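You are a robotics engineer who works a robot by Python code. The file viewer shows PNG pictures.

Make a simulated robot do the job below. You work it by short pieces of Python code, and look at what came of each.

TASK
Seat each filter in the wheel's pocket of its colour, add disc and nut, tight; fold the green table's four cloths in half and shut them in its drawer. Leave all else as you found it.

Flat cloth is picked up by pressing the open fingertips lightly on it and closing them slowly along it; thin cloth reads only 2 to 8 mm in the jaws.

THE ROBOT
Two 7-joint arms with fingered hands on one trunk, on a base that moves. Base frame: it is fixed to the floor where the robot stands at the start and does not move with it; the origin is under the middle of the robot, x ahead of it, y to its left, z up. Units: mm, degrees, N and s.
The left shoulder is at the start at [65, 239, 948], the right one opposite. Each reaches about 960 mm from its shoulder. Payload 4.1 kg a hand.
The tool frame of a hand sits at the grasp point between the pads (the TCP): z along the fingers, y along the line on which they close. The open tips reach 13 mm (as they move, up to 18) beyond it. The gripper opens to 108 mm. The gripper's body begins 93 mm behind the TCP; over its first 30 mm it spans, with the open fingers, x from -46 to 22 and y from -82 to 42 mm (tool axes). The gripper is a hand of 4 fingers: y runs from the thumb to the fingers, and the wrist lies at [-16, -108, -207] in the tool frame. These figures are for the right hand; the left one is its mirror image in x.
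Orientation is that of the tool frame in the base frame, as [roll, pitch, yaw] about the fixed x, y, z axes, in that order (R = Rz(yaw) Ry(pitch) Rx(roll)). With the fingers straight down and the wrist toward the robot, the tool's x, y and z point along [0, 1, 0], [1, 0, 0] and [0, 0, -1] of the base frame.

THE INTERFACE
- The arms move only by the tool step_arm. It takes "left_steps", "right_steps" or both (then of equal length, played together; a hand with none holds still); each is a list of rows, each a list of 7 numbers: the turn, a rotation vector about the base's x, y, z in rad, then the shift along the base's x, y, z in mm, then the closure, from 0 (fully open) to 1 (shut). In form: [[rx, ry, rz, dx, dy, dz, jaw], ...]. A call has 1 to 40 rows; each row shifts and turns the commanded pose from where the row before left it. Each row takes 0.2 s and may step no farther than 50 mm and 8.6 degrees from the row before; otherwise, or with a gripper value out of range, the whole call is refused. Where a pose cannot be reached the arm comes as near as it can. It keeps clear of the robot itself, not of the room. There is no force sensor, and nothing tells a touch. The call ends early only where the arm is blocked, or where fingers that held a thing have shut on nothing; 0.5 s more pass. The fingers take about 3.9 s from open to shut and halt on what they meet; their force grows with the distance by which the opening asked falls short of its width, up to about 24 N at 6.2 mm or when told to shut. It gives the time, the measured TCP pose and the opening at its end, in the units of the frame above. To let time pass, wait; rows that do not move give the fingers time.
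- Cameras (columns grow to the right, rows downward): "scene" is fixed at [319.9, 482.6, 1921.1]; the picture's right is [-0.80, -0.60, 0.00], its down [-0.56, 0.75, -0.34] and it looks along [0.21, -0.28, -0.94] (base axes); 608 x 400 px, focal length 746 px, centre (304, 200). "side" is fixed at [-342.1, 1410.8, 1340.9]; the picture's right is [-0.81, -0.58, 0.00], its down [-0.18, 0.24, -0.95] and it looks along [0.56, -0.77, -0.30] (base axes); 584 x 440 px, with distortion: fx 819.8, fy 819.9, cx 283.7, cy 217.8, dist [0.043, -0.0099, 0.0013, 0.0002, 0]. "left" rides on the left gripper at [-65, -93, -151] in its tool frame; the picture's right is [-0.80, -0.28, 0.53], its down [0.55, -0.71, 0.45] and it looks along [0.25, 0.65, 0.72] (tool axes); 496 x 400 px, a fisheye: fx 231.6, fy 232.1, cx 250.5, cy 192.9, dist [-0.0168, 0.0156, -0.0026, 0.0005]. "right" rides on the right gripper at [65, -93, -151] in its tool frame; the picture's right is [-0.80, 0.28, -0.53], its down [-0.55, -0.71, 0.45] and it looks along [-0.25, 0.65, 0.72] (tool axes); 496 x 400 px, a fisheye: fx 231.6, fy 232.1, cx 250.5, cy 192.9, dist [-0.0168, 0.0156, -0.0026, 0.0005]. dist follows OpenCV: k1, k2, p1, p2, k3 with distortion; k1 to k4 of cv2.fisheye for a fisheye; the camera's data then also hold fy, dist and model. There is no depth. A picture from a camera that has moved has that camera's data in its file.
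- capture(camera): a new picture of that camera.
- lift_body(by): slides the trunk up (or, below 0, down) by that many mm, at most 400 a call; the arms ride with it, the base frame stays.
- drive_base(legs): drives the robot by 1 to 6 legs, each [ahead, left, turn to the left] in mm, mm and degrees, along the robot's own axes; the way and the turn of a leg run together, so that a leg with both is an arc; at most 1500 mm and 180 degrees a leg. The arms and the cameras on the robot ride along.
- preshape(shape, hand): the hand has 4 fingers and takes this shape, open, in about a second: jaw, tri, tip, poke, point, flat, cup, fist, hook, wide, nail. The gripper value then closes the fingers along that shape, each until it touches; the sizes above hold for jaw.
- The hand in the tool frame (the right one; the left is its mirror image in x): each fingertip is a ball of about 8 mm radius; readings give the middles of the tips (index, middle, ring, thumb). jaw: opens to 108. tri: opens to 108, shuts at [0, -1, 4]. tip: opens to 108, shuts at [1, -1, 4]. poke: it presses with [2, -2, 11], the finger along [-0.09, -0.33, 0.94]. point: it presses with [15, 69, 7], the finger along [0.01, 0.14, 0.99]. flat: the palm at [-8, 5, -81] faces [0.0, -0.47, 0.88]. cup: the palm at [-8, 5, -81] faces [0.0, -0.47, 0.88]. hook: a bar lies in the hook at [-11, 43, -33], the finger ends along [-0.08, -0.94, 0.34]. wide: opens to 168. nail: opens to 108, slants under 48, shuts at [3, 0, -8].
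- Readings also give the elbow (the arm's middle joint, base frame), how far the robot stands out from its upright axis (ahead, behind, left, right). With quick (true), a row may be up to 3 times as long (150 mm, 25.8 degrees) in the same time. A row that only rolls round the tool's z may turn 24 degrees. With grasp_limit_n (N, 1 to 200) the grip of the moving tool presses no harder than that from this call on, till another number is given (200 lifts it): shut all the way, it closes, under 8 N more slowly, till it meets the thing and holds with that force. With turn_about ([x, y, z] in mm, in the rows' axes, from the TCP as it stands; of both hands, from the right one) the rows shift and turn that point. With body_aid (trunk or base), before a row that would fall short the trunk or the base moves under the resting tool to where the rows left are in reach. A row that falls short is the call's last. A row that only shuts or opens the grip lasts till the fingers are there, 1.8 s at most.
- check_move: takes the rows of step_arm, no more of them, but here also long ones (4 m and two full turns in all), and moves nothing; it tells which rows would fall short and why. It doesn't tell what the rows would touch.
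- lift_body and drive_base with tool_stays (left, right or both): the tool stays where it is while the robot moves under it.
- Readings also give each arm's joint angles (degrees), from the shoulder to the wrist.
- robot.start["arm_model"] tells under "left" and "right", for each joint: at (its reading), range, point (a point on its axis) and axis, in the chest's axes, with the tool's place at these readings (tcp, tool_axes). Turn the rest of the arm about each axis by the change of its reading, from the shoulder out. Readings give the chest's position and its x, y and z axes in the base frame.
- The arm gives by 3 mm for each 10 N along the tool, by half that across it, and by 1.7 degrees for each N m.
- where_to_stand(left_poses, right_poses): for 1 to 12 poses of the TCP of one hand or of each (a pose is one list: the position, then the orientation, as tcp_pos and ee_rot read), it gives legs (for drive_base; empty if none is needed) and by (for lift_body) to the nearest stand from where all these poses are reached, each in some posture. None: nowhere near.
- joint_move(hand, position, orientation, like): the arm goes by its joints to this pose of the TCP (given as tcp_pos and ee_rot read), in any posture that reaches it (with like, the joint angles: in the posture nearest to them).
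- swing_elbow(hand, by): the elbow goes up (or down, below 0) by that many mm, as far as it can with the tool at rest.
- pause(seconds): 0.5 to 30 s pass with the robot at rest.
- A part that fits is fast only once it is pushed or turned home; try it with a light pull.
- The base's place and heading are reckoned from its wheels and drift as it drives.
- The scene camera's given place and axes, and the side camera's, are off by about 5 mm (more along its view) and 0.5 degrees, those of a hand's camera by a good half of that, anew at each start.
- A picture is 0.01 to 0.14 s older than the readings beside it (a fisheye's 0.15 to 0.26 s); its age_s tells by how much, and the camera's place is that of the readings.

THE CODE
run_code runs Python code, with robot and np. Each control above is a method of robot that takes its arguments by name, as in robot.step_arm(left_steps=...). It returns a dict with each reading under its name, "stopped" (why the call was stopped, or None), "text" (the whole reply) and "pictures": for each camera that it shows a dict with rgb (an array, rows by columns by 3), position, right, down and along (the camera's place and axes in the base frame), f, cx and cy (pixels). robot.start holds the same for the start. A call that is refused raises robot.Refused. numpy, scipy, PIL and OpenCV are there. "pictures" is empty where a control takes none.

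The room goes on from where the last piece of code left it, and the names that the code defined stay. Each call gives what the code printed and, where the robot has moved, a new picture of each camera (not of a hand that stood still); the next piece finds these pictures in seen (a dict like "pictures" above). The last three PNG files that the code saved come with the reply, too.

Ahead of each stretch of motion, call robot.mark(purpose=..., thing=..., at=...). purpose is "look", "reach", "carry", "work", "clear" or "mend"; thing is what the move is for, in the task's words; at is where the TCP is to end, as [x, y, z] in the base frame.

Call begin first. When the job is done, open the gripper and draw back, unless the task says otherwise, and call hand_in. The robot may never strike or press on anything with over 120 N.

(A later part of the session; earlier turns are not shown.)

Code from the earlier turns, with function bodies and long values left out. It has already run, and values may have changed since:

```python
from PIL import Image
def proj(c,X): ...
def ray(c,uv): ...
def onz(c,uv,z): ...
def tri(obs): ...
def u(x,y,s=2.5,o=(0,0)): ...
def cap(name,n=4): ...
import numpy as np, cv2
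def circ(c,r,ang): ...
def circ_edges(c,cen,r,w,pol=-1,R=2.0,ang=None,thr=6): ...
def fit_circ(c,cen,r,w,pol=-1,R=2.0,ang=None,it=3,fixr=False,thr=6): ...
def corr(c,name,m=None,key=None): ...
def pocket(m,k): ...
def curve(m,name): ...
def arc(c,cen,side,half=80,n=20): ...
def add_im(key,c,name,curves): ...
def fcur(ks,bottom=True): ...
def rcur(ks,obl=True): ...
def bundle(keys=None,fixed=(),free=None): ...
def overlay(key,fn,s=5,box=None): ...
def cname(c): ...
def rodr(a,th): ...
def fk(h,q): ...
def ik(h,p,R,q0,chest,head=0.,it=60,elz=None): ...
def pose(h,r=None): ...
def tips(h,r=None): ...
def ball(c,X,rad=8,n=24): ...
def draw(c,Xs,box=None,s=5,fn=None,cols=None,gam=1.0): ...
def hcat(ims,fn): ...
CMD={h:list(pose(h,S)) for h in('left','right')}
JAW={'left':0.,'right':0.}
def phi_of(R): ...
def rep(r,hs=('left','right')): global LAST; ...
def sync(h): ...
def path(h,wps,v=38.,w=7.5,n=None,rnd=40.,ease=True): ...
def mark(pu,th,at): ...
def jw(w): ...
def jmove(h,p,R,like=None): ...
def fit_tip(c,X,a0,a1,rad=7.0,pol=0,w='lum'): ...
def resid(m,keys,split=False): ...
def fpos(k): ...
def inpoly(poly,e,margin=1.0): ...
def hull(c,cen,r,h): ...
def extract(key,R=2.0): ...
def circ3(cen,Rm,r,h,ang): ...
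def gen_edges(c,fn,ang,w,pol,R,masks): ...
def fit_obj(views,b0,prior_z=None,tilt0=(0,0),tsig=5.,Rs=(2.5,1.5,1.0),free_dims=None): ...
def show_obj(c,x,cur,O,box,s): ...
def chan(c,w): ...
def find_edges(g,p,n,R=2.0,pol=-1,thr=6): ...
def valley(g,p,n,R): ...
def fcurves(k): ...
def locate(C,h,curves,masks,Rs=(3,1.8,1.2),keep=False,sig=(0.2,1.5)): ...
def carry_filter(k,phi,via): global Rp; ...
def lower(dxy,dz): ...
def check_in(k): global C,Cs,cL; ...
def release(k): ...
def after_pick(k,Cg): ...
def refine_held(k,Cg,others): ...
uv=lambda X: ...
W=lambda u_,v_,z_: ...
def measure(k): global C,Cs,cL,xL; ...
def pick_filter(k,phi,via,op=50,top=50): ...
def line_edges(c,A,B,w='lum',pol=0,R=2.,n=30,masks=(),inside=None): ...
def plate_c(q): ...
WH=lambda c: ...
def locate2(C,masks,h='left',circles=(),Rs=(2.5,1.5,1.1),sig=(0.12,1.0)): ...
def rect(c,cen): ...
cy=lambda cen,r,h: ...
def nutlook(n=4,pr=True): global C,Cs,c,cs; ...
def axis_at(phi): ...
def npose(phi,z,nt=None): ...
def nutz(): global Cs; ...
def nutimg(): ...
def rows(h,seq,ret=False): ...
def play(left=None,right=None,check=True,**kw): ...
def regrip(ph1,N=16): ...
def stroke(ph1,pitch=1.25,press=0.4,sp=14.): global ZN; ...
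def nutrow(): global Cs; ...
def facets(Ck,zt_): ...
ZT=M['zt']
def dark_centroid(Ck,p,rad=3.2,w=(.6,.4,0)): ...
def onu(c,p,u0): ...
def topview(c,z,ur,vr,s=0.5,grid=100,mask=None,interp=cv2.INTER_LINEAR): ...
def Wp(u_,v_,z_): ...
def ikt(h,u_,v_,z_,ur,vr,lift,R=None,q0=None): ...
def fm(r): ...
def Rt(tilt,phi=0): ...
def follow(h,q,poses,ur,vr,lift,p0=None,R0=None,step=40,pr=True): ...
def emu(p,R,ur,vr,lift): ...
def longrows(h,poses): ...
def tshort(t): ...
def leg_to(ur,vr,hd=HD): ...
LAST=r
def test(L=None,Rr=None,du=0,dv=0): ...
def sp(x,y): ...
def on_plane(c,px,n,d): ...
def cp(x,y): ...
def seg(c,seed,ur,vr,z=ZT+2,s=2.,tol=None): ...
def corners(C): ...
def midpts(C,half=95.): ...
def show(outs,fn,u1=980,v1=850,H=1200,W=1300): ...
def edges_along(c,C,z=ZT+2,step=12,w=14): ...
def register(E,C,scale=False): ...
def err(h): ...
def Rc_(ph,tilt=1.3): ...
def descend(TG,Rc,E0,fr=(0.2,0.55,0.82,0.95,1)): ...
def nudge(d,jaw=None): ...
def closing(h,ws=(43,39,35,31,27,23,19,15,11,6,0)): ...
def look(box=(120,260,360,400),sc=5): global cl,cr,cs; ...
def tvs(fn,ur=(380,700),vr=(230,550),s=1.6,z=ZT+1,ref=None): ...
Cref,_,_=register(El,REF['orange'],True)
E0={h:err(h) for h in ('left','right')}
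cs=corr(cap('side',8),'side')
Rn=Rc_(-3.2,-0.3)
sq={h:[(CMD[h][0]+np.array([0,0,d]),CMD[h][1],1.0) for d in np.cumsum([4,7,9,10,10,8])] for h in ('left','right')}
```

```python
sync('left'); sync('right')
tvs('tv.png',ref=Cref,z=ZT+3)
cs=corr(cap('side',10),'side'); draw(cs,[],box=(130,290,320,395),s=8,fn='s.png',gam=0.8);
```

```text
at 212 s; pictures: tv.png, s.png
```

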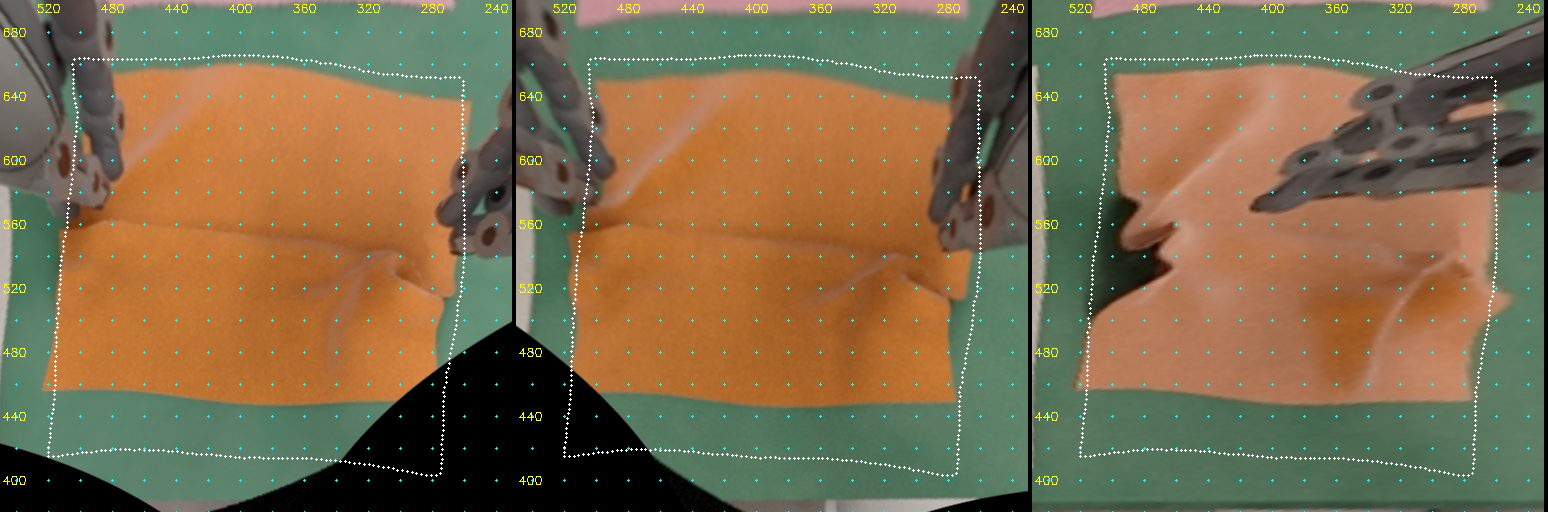

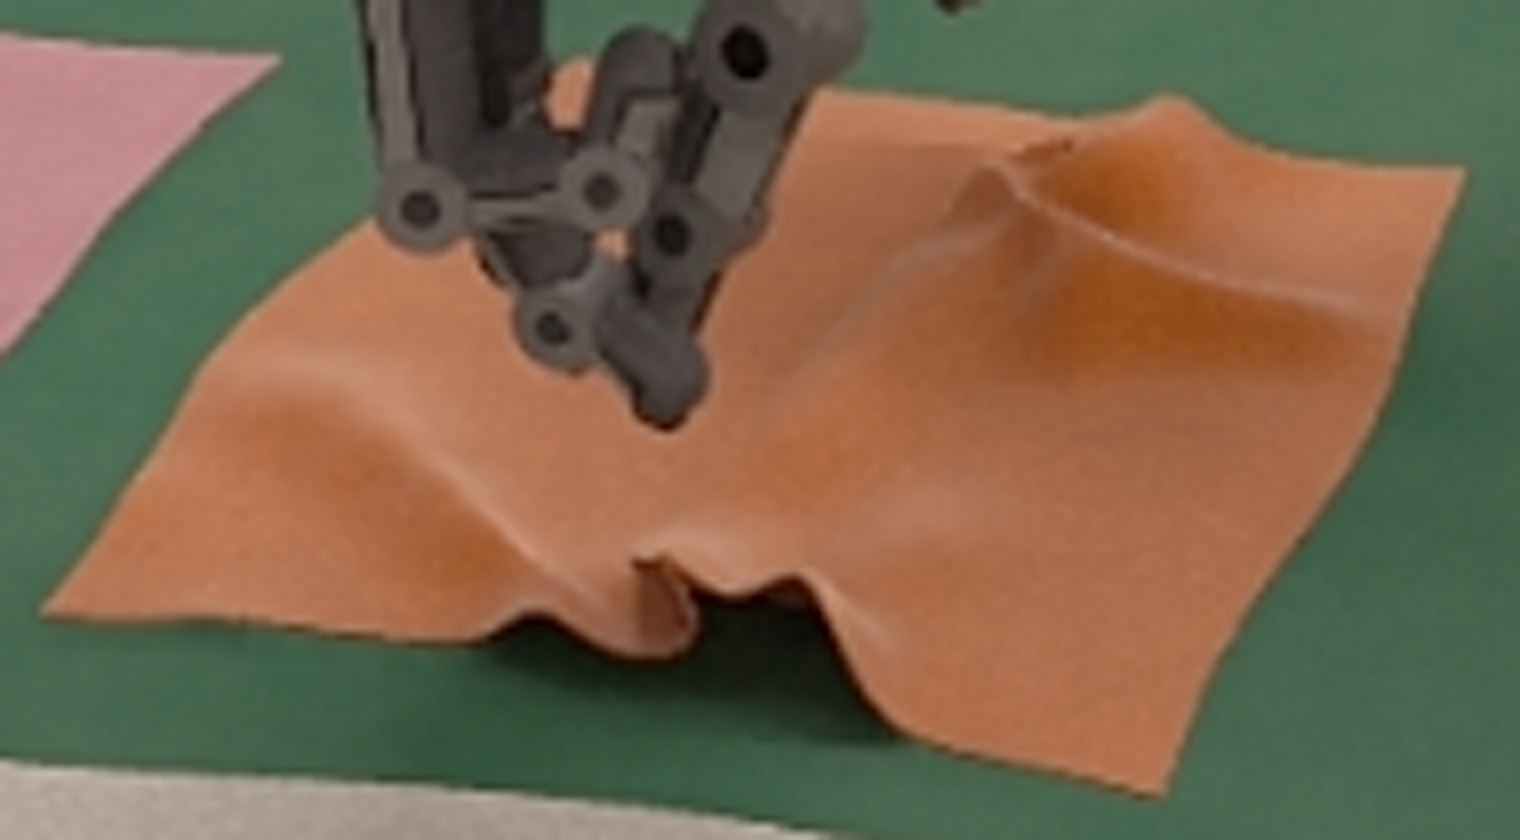

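```python
mark('mend','orange cloth',Wp(540,478,833))
for h in ('left','right'):
    r=robot.preshape(shape='tip',hand=h); LAST=r; JAW[h]=0.
    print(h,r[h+'_fingertips'],r[h+'_gripper_width'],uv(pose(h)[0]))
Rn=Rc_(-3.2,-0.5)
sq={'left':path('left',[(Wp(540,478,850),Rn,jw(48))],n=3),'right':path('right',[(Wp(529,296,850),Rn,jw(44))],n=3)}
for h in sq: sq[h]=[(p,R,sq[h][-1][2]) for p,R,j in sq[h]]+[sq[h][-1]]*2
play(**sq,grasp_limit_n=5)
E0={h:err(h) for h in ('left','right')}
look(box=(110,230,370,410),sc=5)
```

```text
left [[-2.4, 60.2, 3.7], [10.4, -5.9, -47.7], [27.0, -8.0, -60.6], [7.3, -59.1, 2.2]] 100.5 [548.36 480.85 871.5 ]
right [[5.0, 61.8, 2.8], [-11.6, -6.0, -48.8], [-27.1, -9.2, -59.4], [-7.1, -62.1, 1.0]] 103.6 [529.13 291.83 870.9 ]
left t 214.9 p [299.6 655.8 849.9] err [-0.4  0.  -0.1] rerr [-0.06 -0.34  0.11] phi 20.8 w 50.4 el [-135.0, 579.0, 963.0] q [64.2, 19.2, -27.0, 57.6, 28.3, -74.6, 26.4]
right t 214.9 p [363.6 485.3 849.6] err [-0.1  0.3 -0.4] rerr [ 0.04 -0.32  0.  ] phi 20.7 w 46.2 el [90.0, 147.0, 1087.0] q [86.4, 17.1, -65.6, 30.5, -120.1, 60.1, -141.5]
left [[0.1, 32.7, 3.2], [10.3, -4.2, -50.8], [27.0, -8.0, -60.6], [3.5, -32.7, 2.7]] [539.6 478.2 849.9] [0. 0. 0.] elb [111. 584. 963.]
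right [[-0.4, 30.8, 4.2], [-10.7, -3.5, -51.3], [-27.0, -7.9, -59.9], [-3.1, -32.1, 3.0]] [529.1 296.4 849.6] [0. 0. 0.] elb [ 142.   98. 1087.]
at 215 s; pictures: scene, right, left, side, h.png, s.png
```

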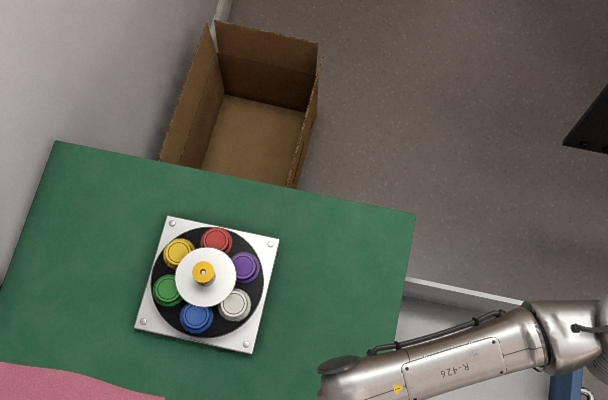

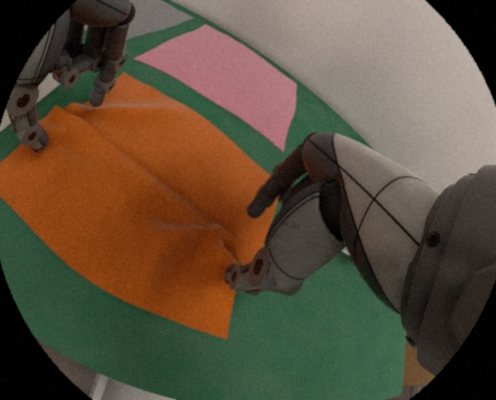

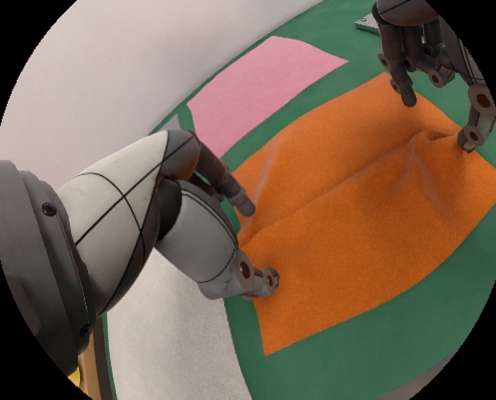

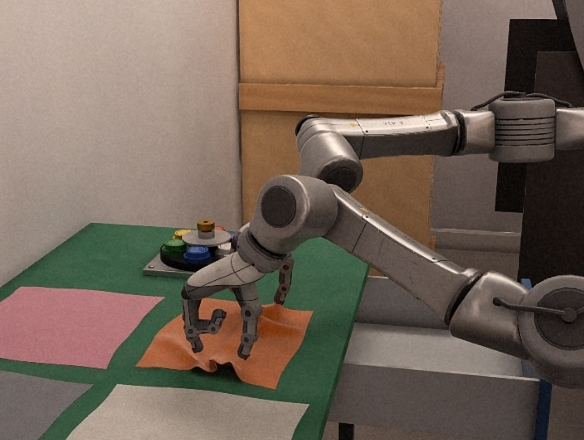

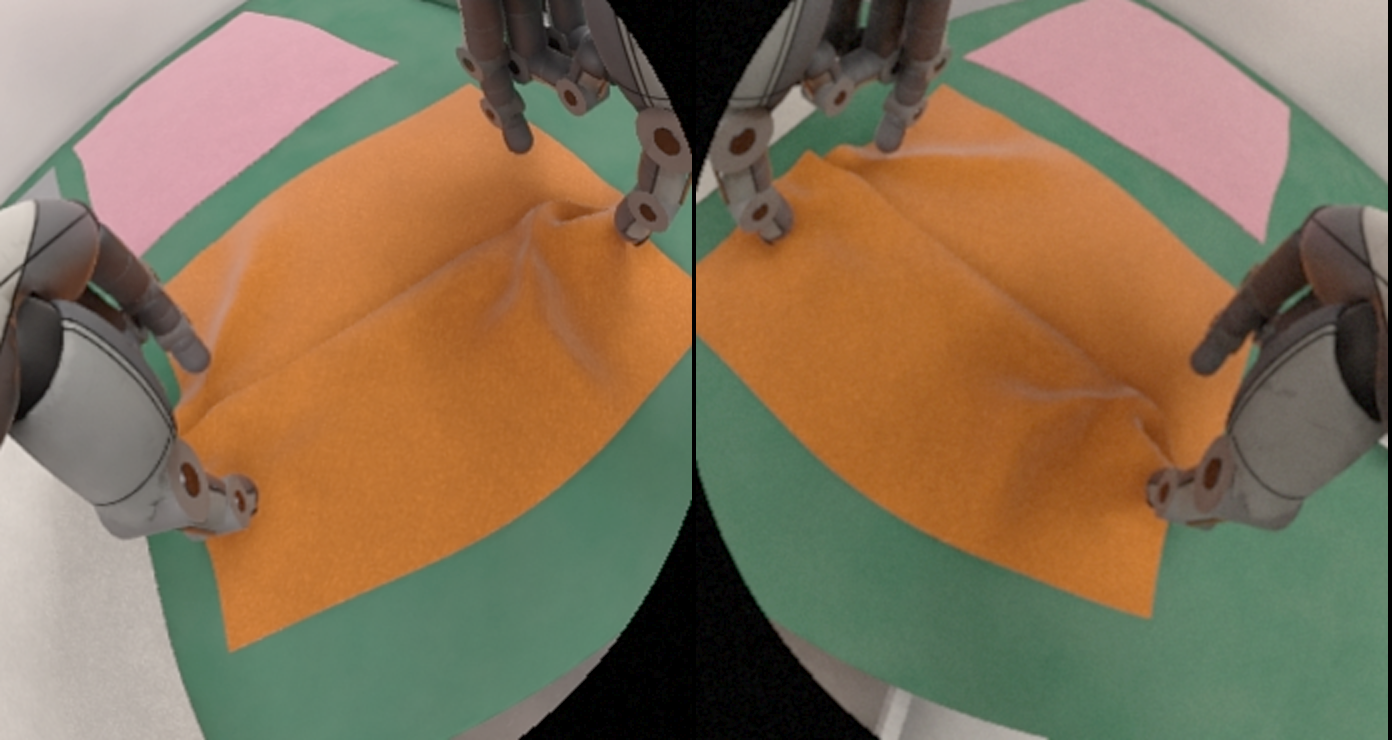

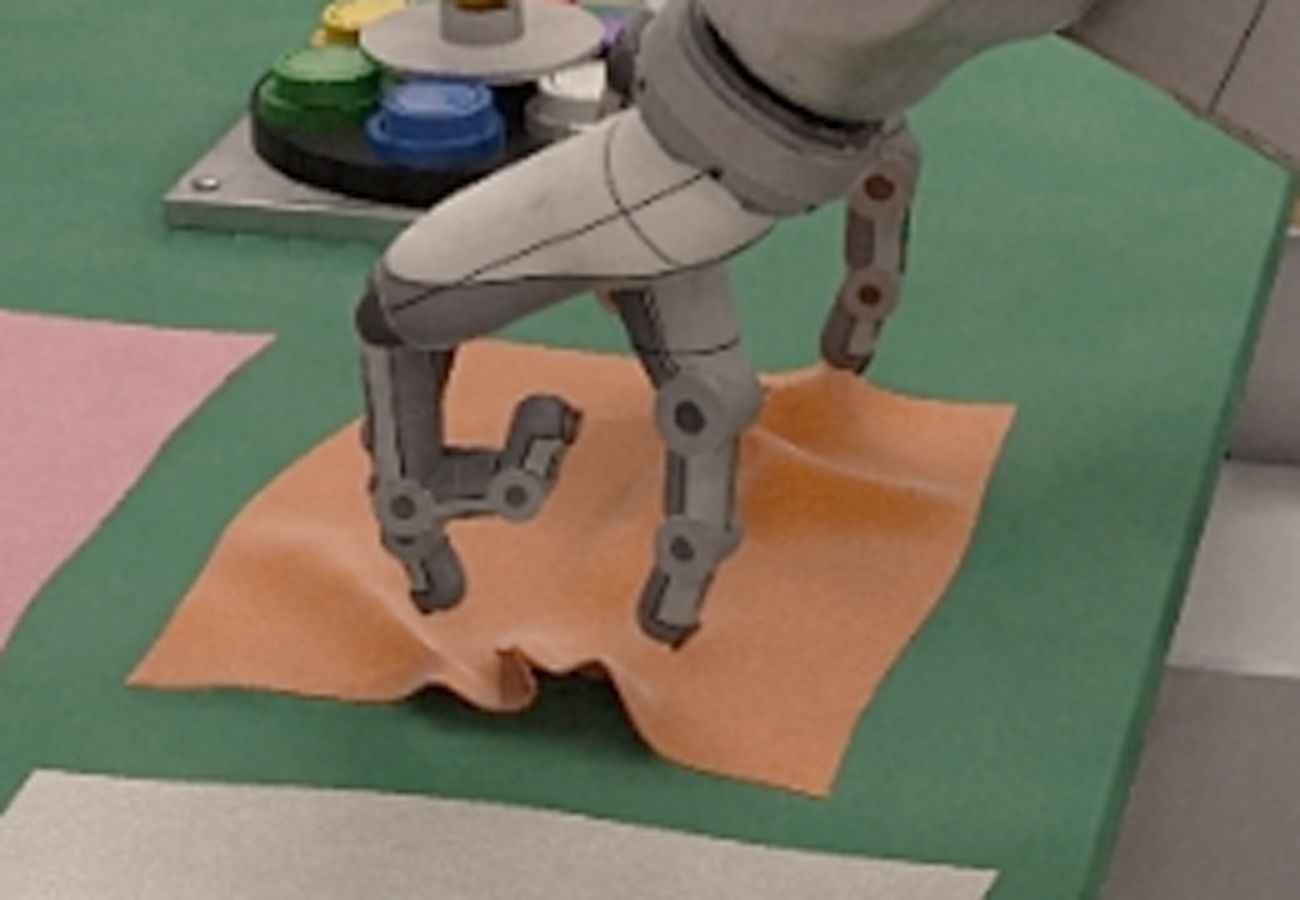

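```python
sq={}
for h,z0,z1,t0,t1,w0,w1 in (('left',831.2,831.2,0.3,0.7,48,104),('right',831.9,830.3,0.7,0.8,44,108)):
    p=CMD[h][0].copy(); P=lambda z:np.array([p[0],p[1],z])-np.array([0,0,E0[h][2]])
    sq[h]=[(P(z),Rc_(-3.2,t0),jw(w0)) for z in (842,835.5,z0+1,z0)]
    sq[h]+=[(P(z0+(z1-z0)*f),Rc_(-3.2,t0+(t1-t0)*f),jw(w0+(w1-w0)*f)) for f in np.arange(1,11)/10]
play(**sq)
look(box=(110,260,370,410),sc=5); tvs('tv.png',ref=Cref)
```

```text
left t 219.4 p [299.1 655.7 832.4] err [-0.9 -0.1  1.1] rerr [0.05 0.1  0.11] phi 20.8 w 106.0 el [-139.0, 577.0, 952.0] q [62.6, 18.8, -27.4, 57.6, 27.0, -72.5, 26.7]
right t 219.4 p [363.5 484.8 831. ] err [-0.2 -0.2  0.3] rerr [0.05 0.2  0.  ] phi 20.7 w 108.0 el [90.0, 145.0, 1077.0] q [84.9, 17.0, -66.5, 31.2, -121.0, 58.1, -140.0]
left [[0.1, 52.1, 5.0], [10.3, -4.4, -55.4], [27.6, -6.9, -64.2], [7.6, -57.1, 2.9]] [539.1 478.3 832.4] [-0.5 -0.1  1.2] elb [107. 584. 952.]
right [[0.2, 62.2, 3.2], [-8.4, -4.1, -51.2], [-27.0, -7.9, -59.9], [-7.7, -61.9, 1.3]] [528.8 295.9 831. ] [-0.1 -0.5  0.7] elb [ 141.   96. 1077.]
at 219 s; pictures: scene, right, left, side, h.png, s.png, tv.png
```

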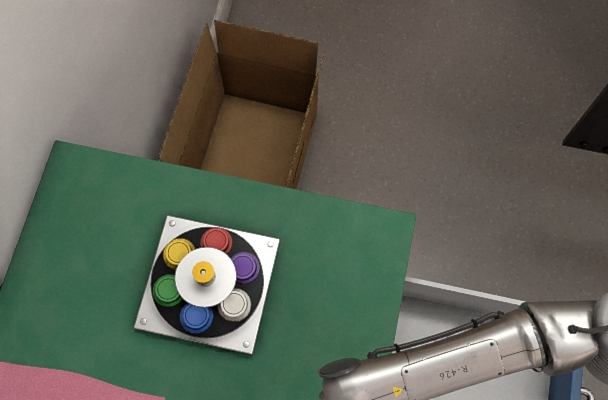

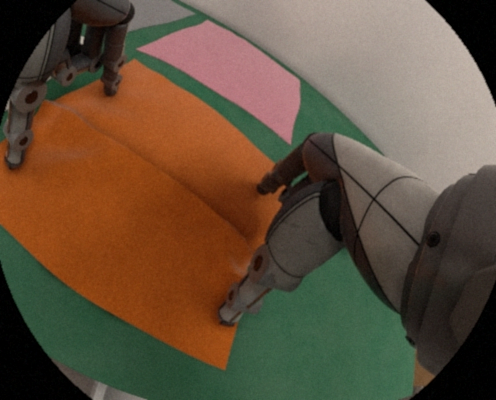

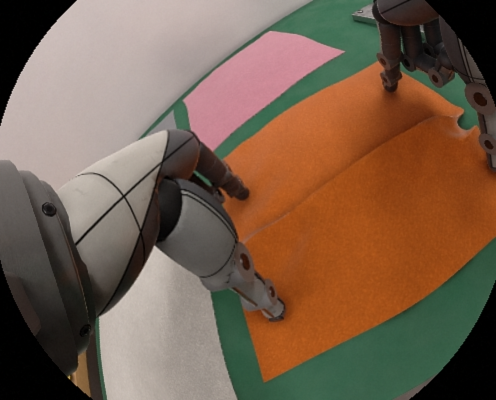

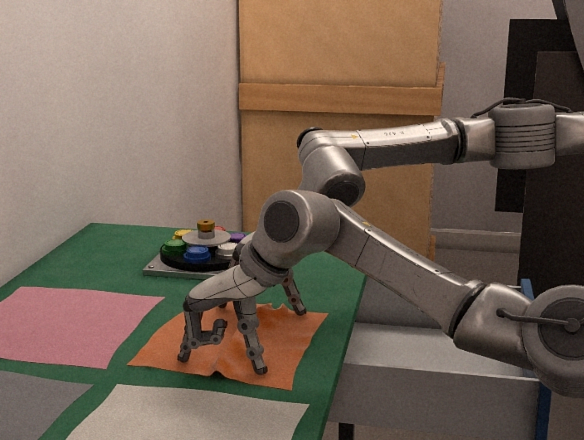

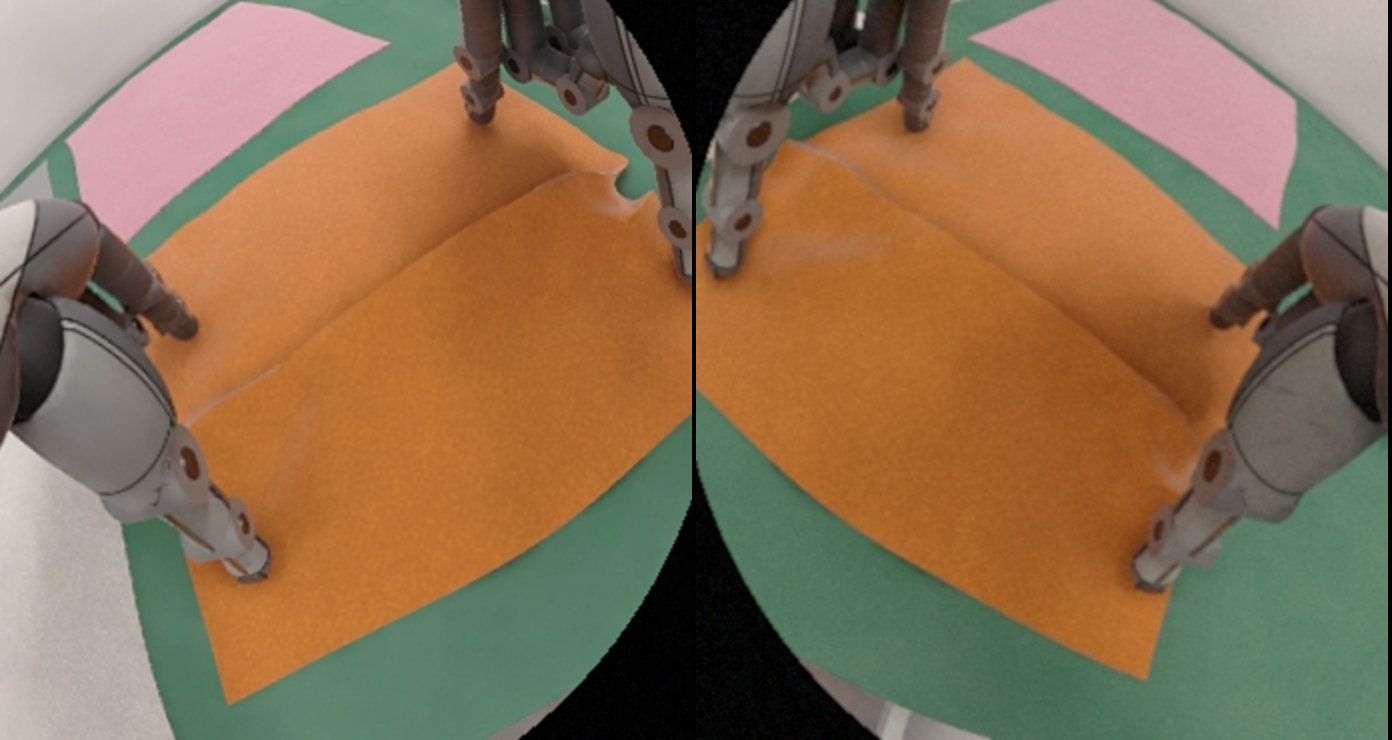

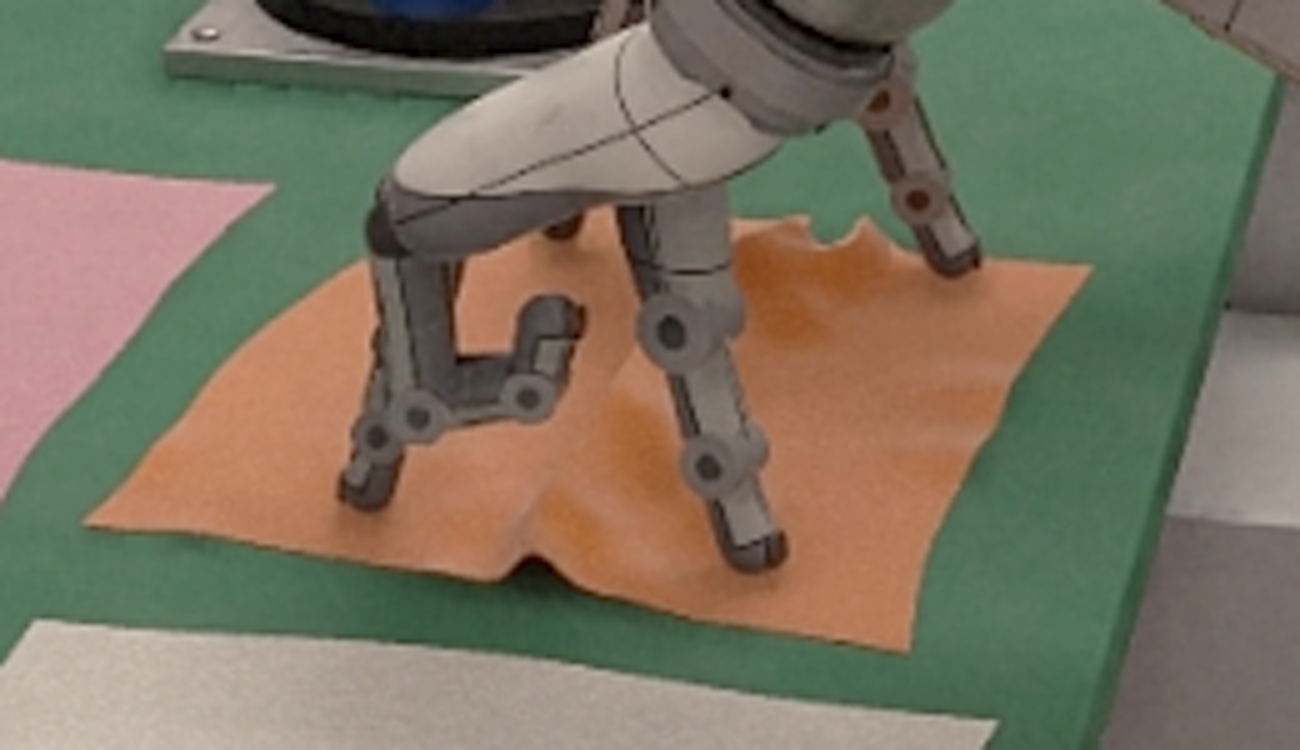

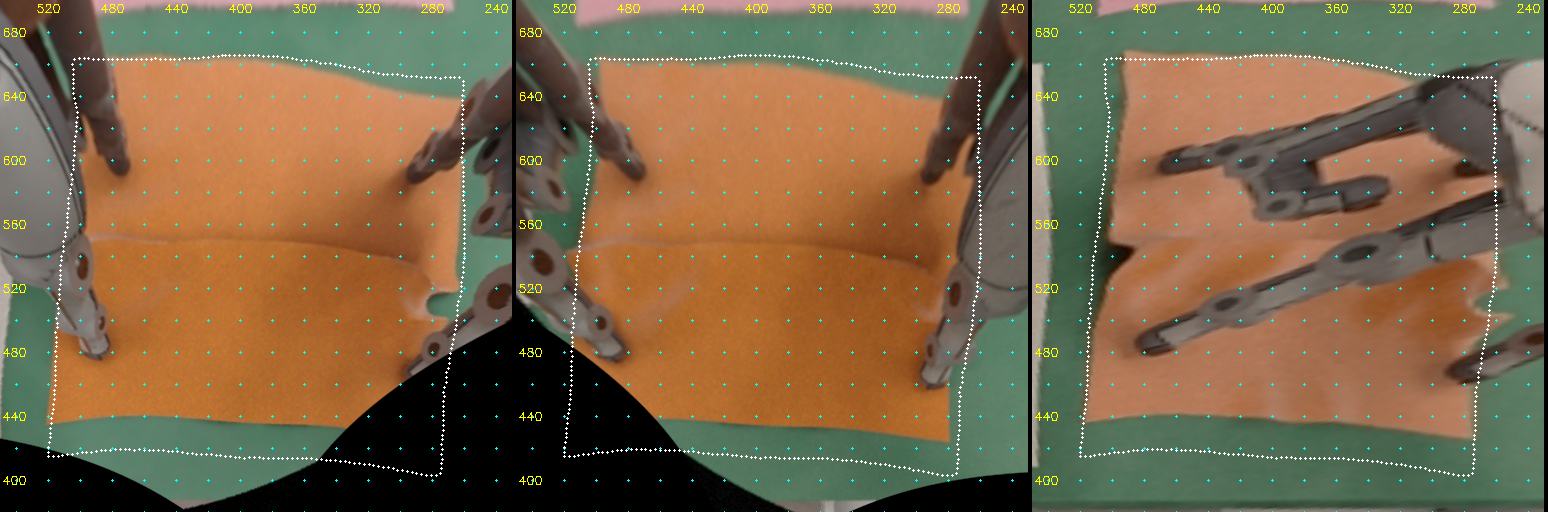

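```python
cl=corr(cap('left',12),'left'); cr=corr(cap('right',12),'right'); cs=corr(cap('side',12),'side')
def sharp(c,box,s,fn=None,gam=0.75):
    im=c['f32'][box[1]:box[3],box[0]:box[2]].astype(np.float32); im=im+0.8*(im-cv2.GaussianBlur(im,(0,0),1.5))
    im=cv2.resize(im,None,fx=s,fy=s,interpolation=cv2.INTER_CUBIC); im=(255*(np.clip(im,0,255)/255)**gam).astype(np.uint8)
    if fn: Image.fromarray(im).save(fn)
    return im
sharp(cl,(220,70,496,270),5,'l.png'); sharp(cr,(10,70,286,290),5,'r.png'); sharp(cs,(170,290,330,395),8,'s.png');
```

```text
at 219 s; pictures: l.png, r.png, s.png
```

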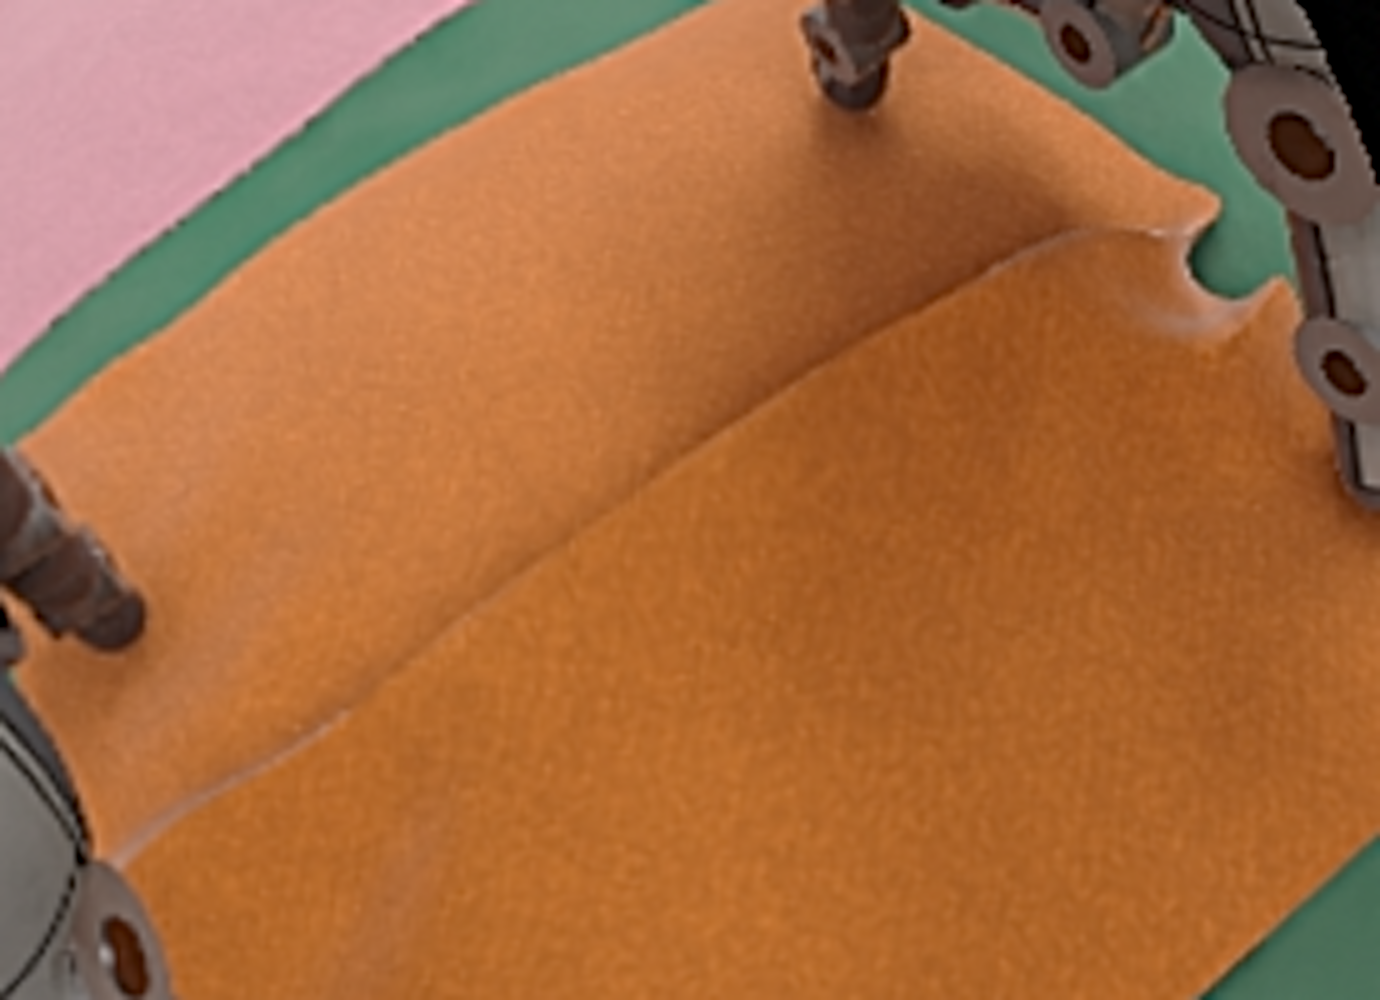

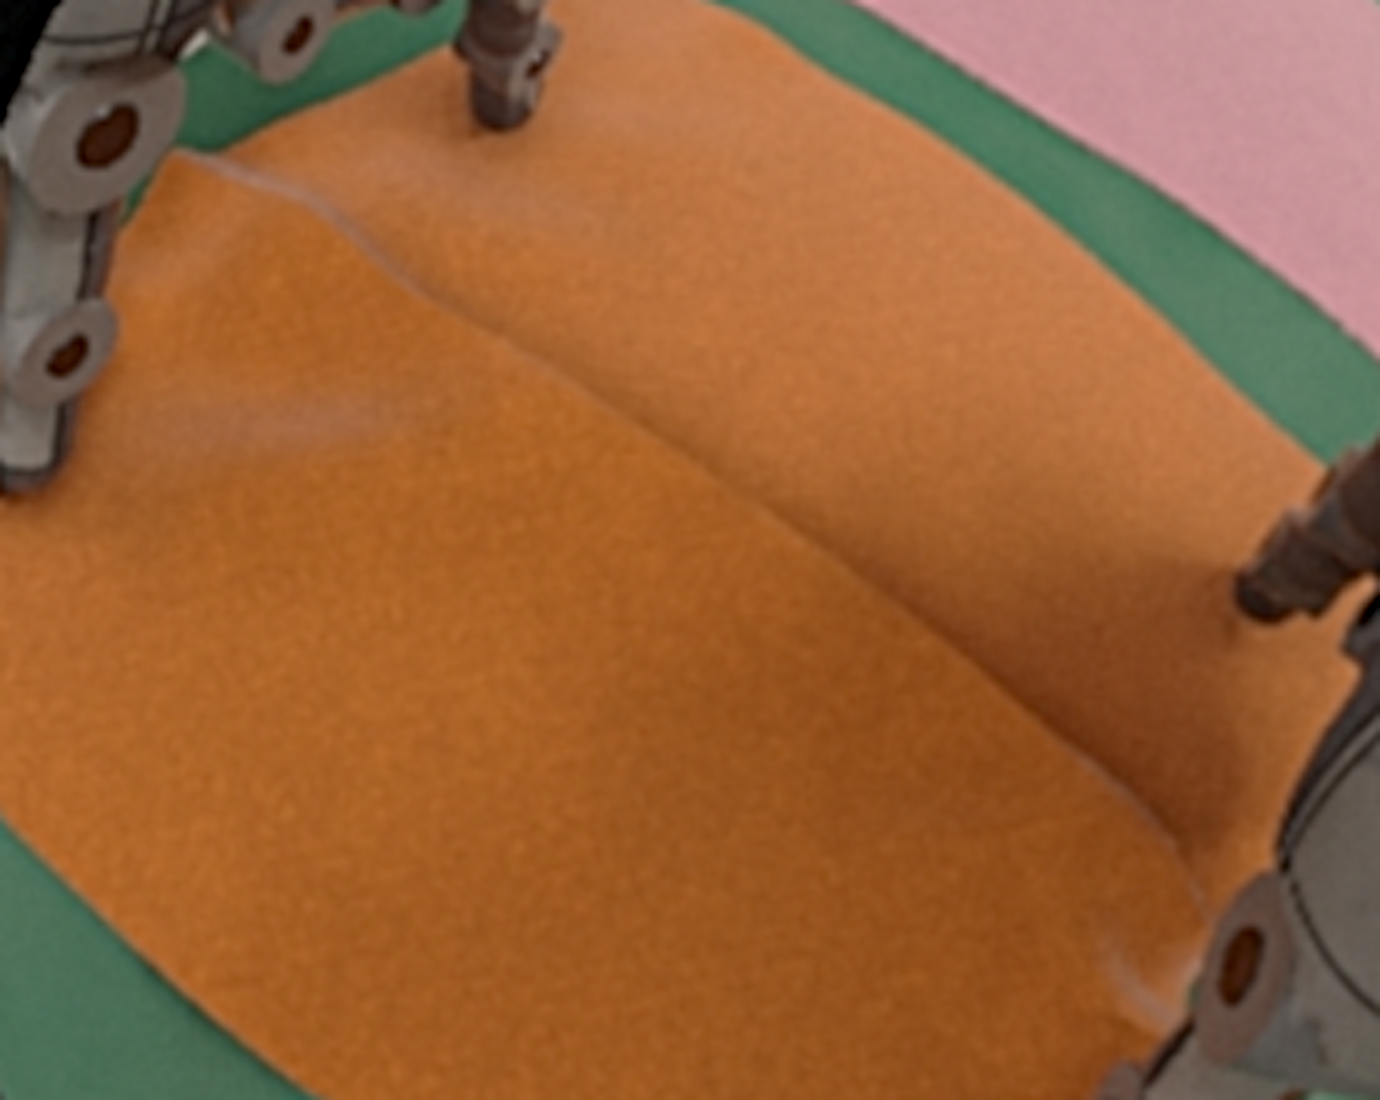

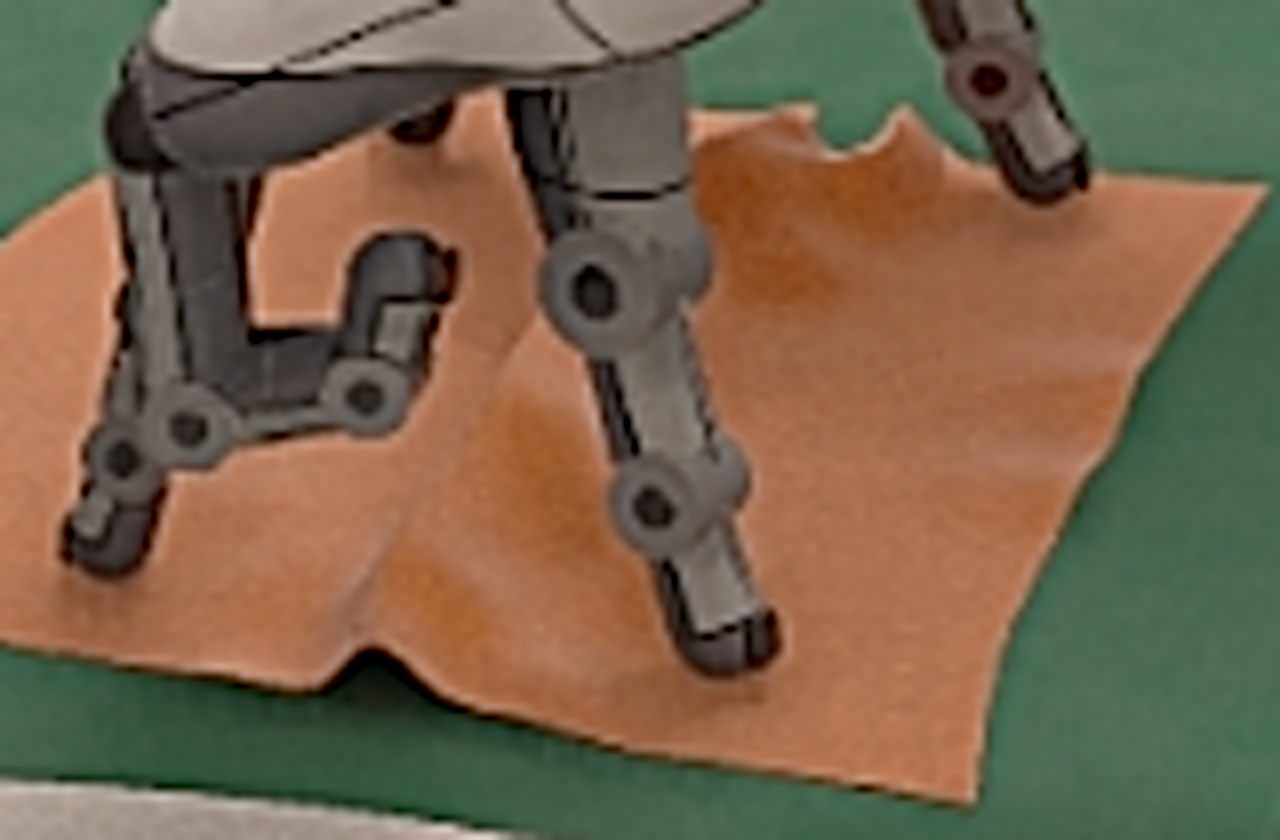

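```python
mark('reach','orange cloth',Wp(546,484,833))
sq={}
for h,(uu,vv) in (('left',(546.5,484)),('right',(529.5,302))):
    p=CMD[h][0].copy(); Rn=Rc_(-4,0.3)
    sq[h]=[(p+np.array([0,0,9.]),CMD[h][1],JAW[h]),(Wp(uu,vv,842),Rn,jw(30)),(Wp(uu,vv,842),Rn,jw(30)),(Wp(uu,vv,842),Rn,jw(30)),(Wp(uu,vv,837),Rn,jw(30))]
play(**sq)
E0={h:err(h) for h in ('left','right')}
look(box=(110,260,370,410),sc=5); tvs('tv.png',ref=Cref)
```

```text
STOPPED stopped in row 5 (left hand): the held thing left the tool; the commanded pose is now the measured one
left t 220.8 p [303.5 664.4 837.3] err [0.  0.5 0.3] rerr [ 0.09 -0.18 -0.08] phi 19.8 w 62.3 el [-135.0, 578.0, 962.0] q [64.0, 19.1, -27.1, 55.1, 28.7, -71.3, 24.3]
right t 220.8 p [361.2 490.9 837.7] err [-0.5  0.3  0.7] rerr [ 0.15 -0.07  0.  ] phi 19.9 w 46.0 el [87.0, 152.0, 1082.0] q [85.9, 16.1, -66.6, 29.9, -120.9, 58.9, -139.4]
left [[-0.2, 37.3, 5.2], [10.1, -4.4, -51.3], [27.1, -8.6, -60.1], [4.0, -36.5, 2.3]] [546.7 484.4 837.3] [0. 0. 0.] elb [111. 583. 962.]
right [[0.4, 26.2, 3.9], [-8.4, -4.1, -51.2], [-27.0, -7.9, -59.9], [-3.2, -30.9, 2.6]] [529.1 302.4 837.7] [0. 0. 0.] elb [ 141.  104. 1082.]
at 222 s; pictures: scene, right, left, side, h.png, s.png, tv.png
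```

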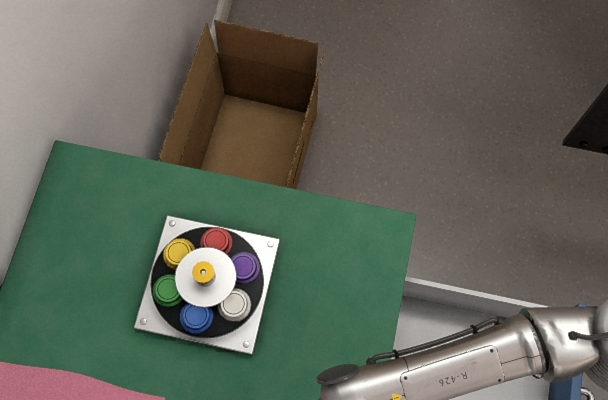

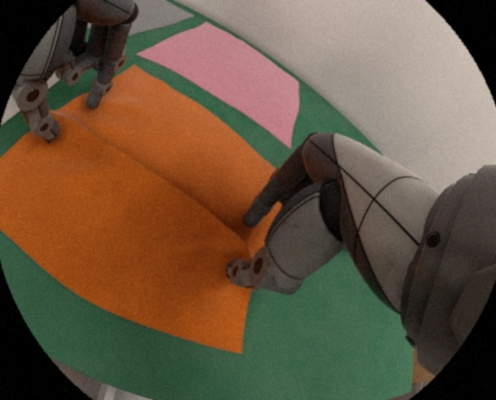

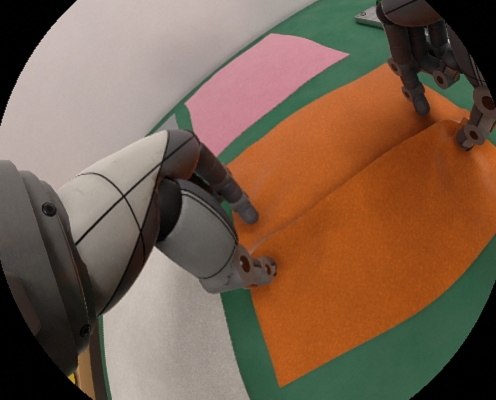

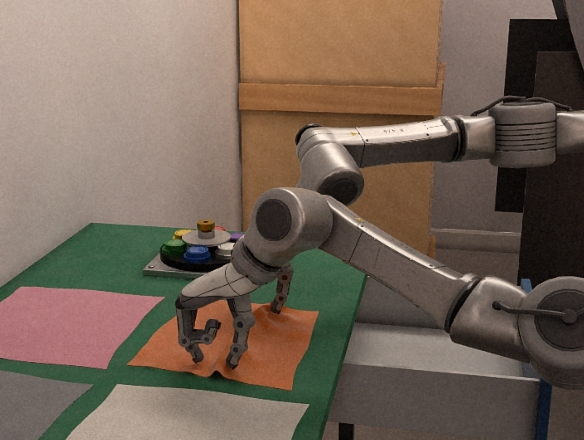

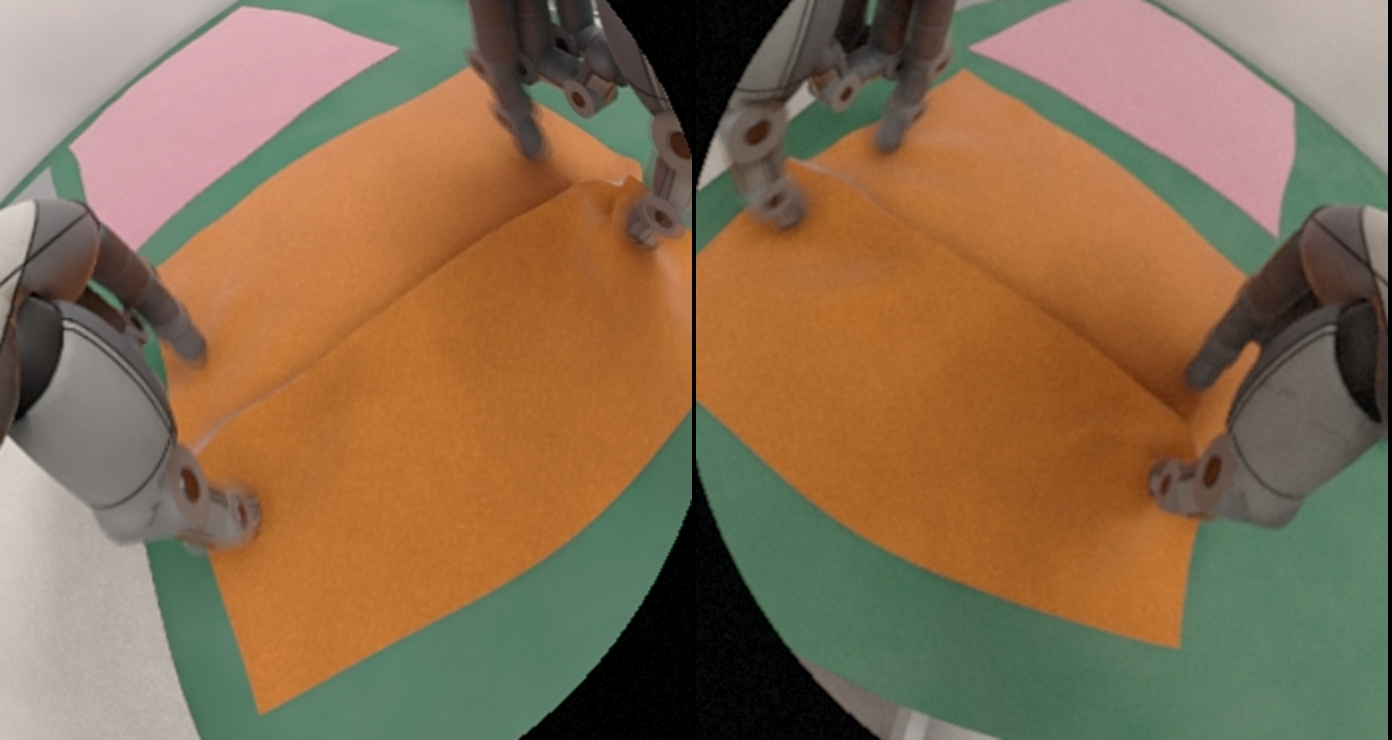

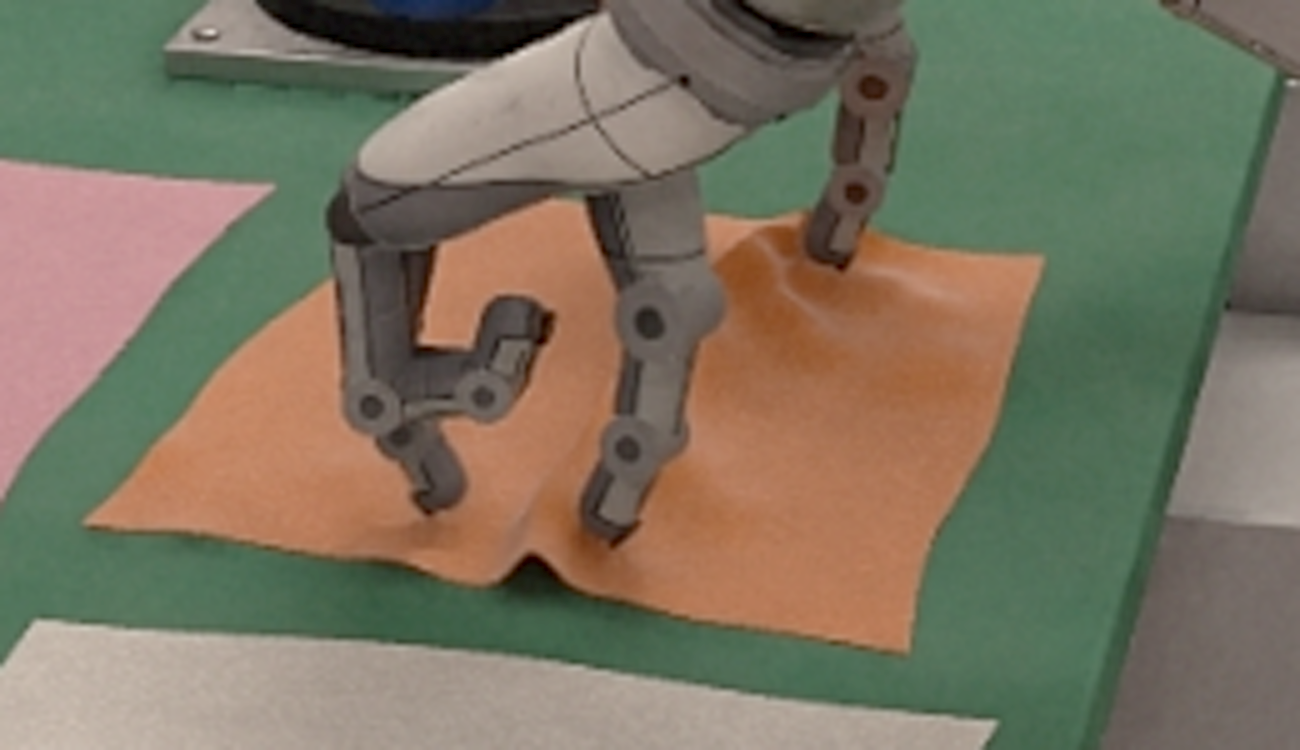

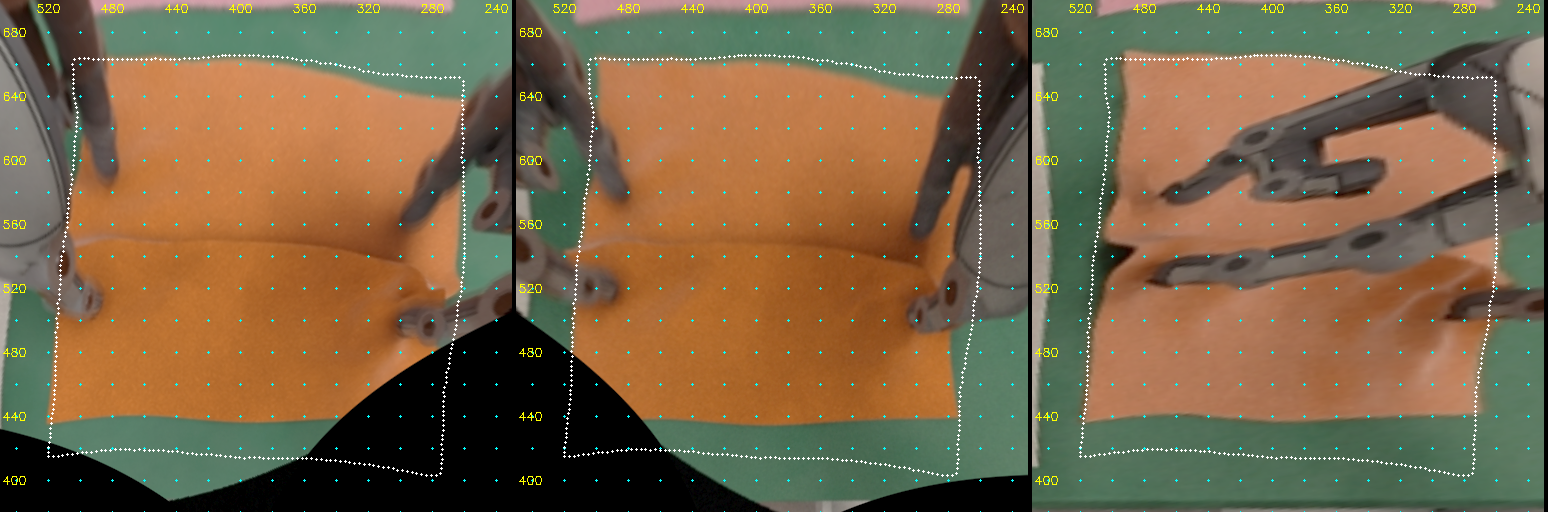

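```python
r=robot.capture(camera='left'); print(r['text'][:900])
if 'left_tcp_pos' in r: LAST=r
sync('left'); sync('right')
look(box=(110,260,370,410),sc=5); tvs('tv.png',ref=Cref)
```

```text
taken
left [[-0.2, 37.3, 5.2], [10.1, -4.4, -51.3], [27.1, -8.6, -60.1], [4.0, -36.5, 2.3]] [546.7 484.4 837.3] [-0.  -0.5 -0.3] elb [111. 583. 962.]
right [[0.4, 26.2, 3.9], [-8.4, -4.1, -51.2], [-27.0, -7.9, -59.9], [-3.2, -30.9, 2.6]] [529.1 302.4 837.7] [ 0.5 -0.3 -0.7] elb [ 141.  104. 1082.]
at 222 s; pictures: h.png, s.png, tv.png
```

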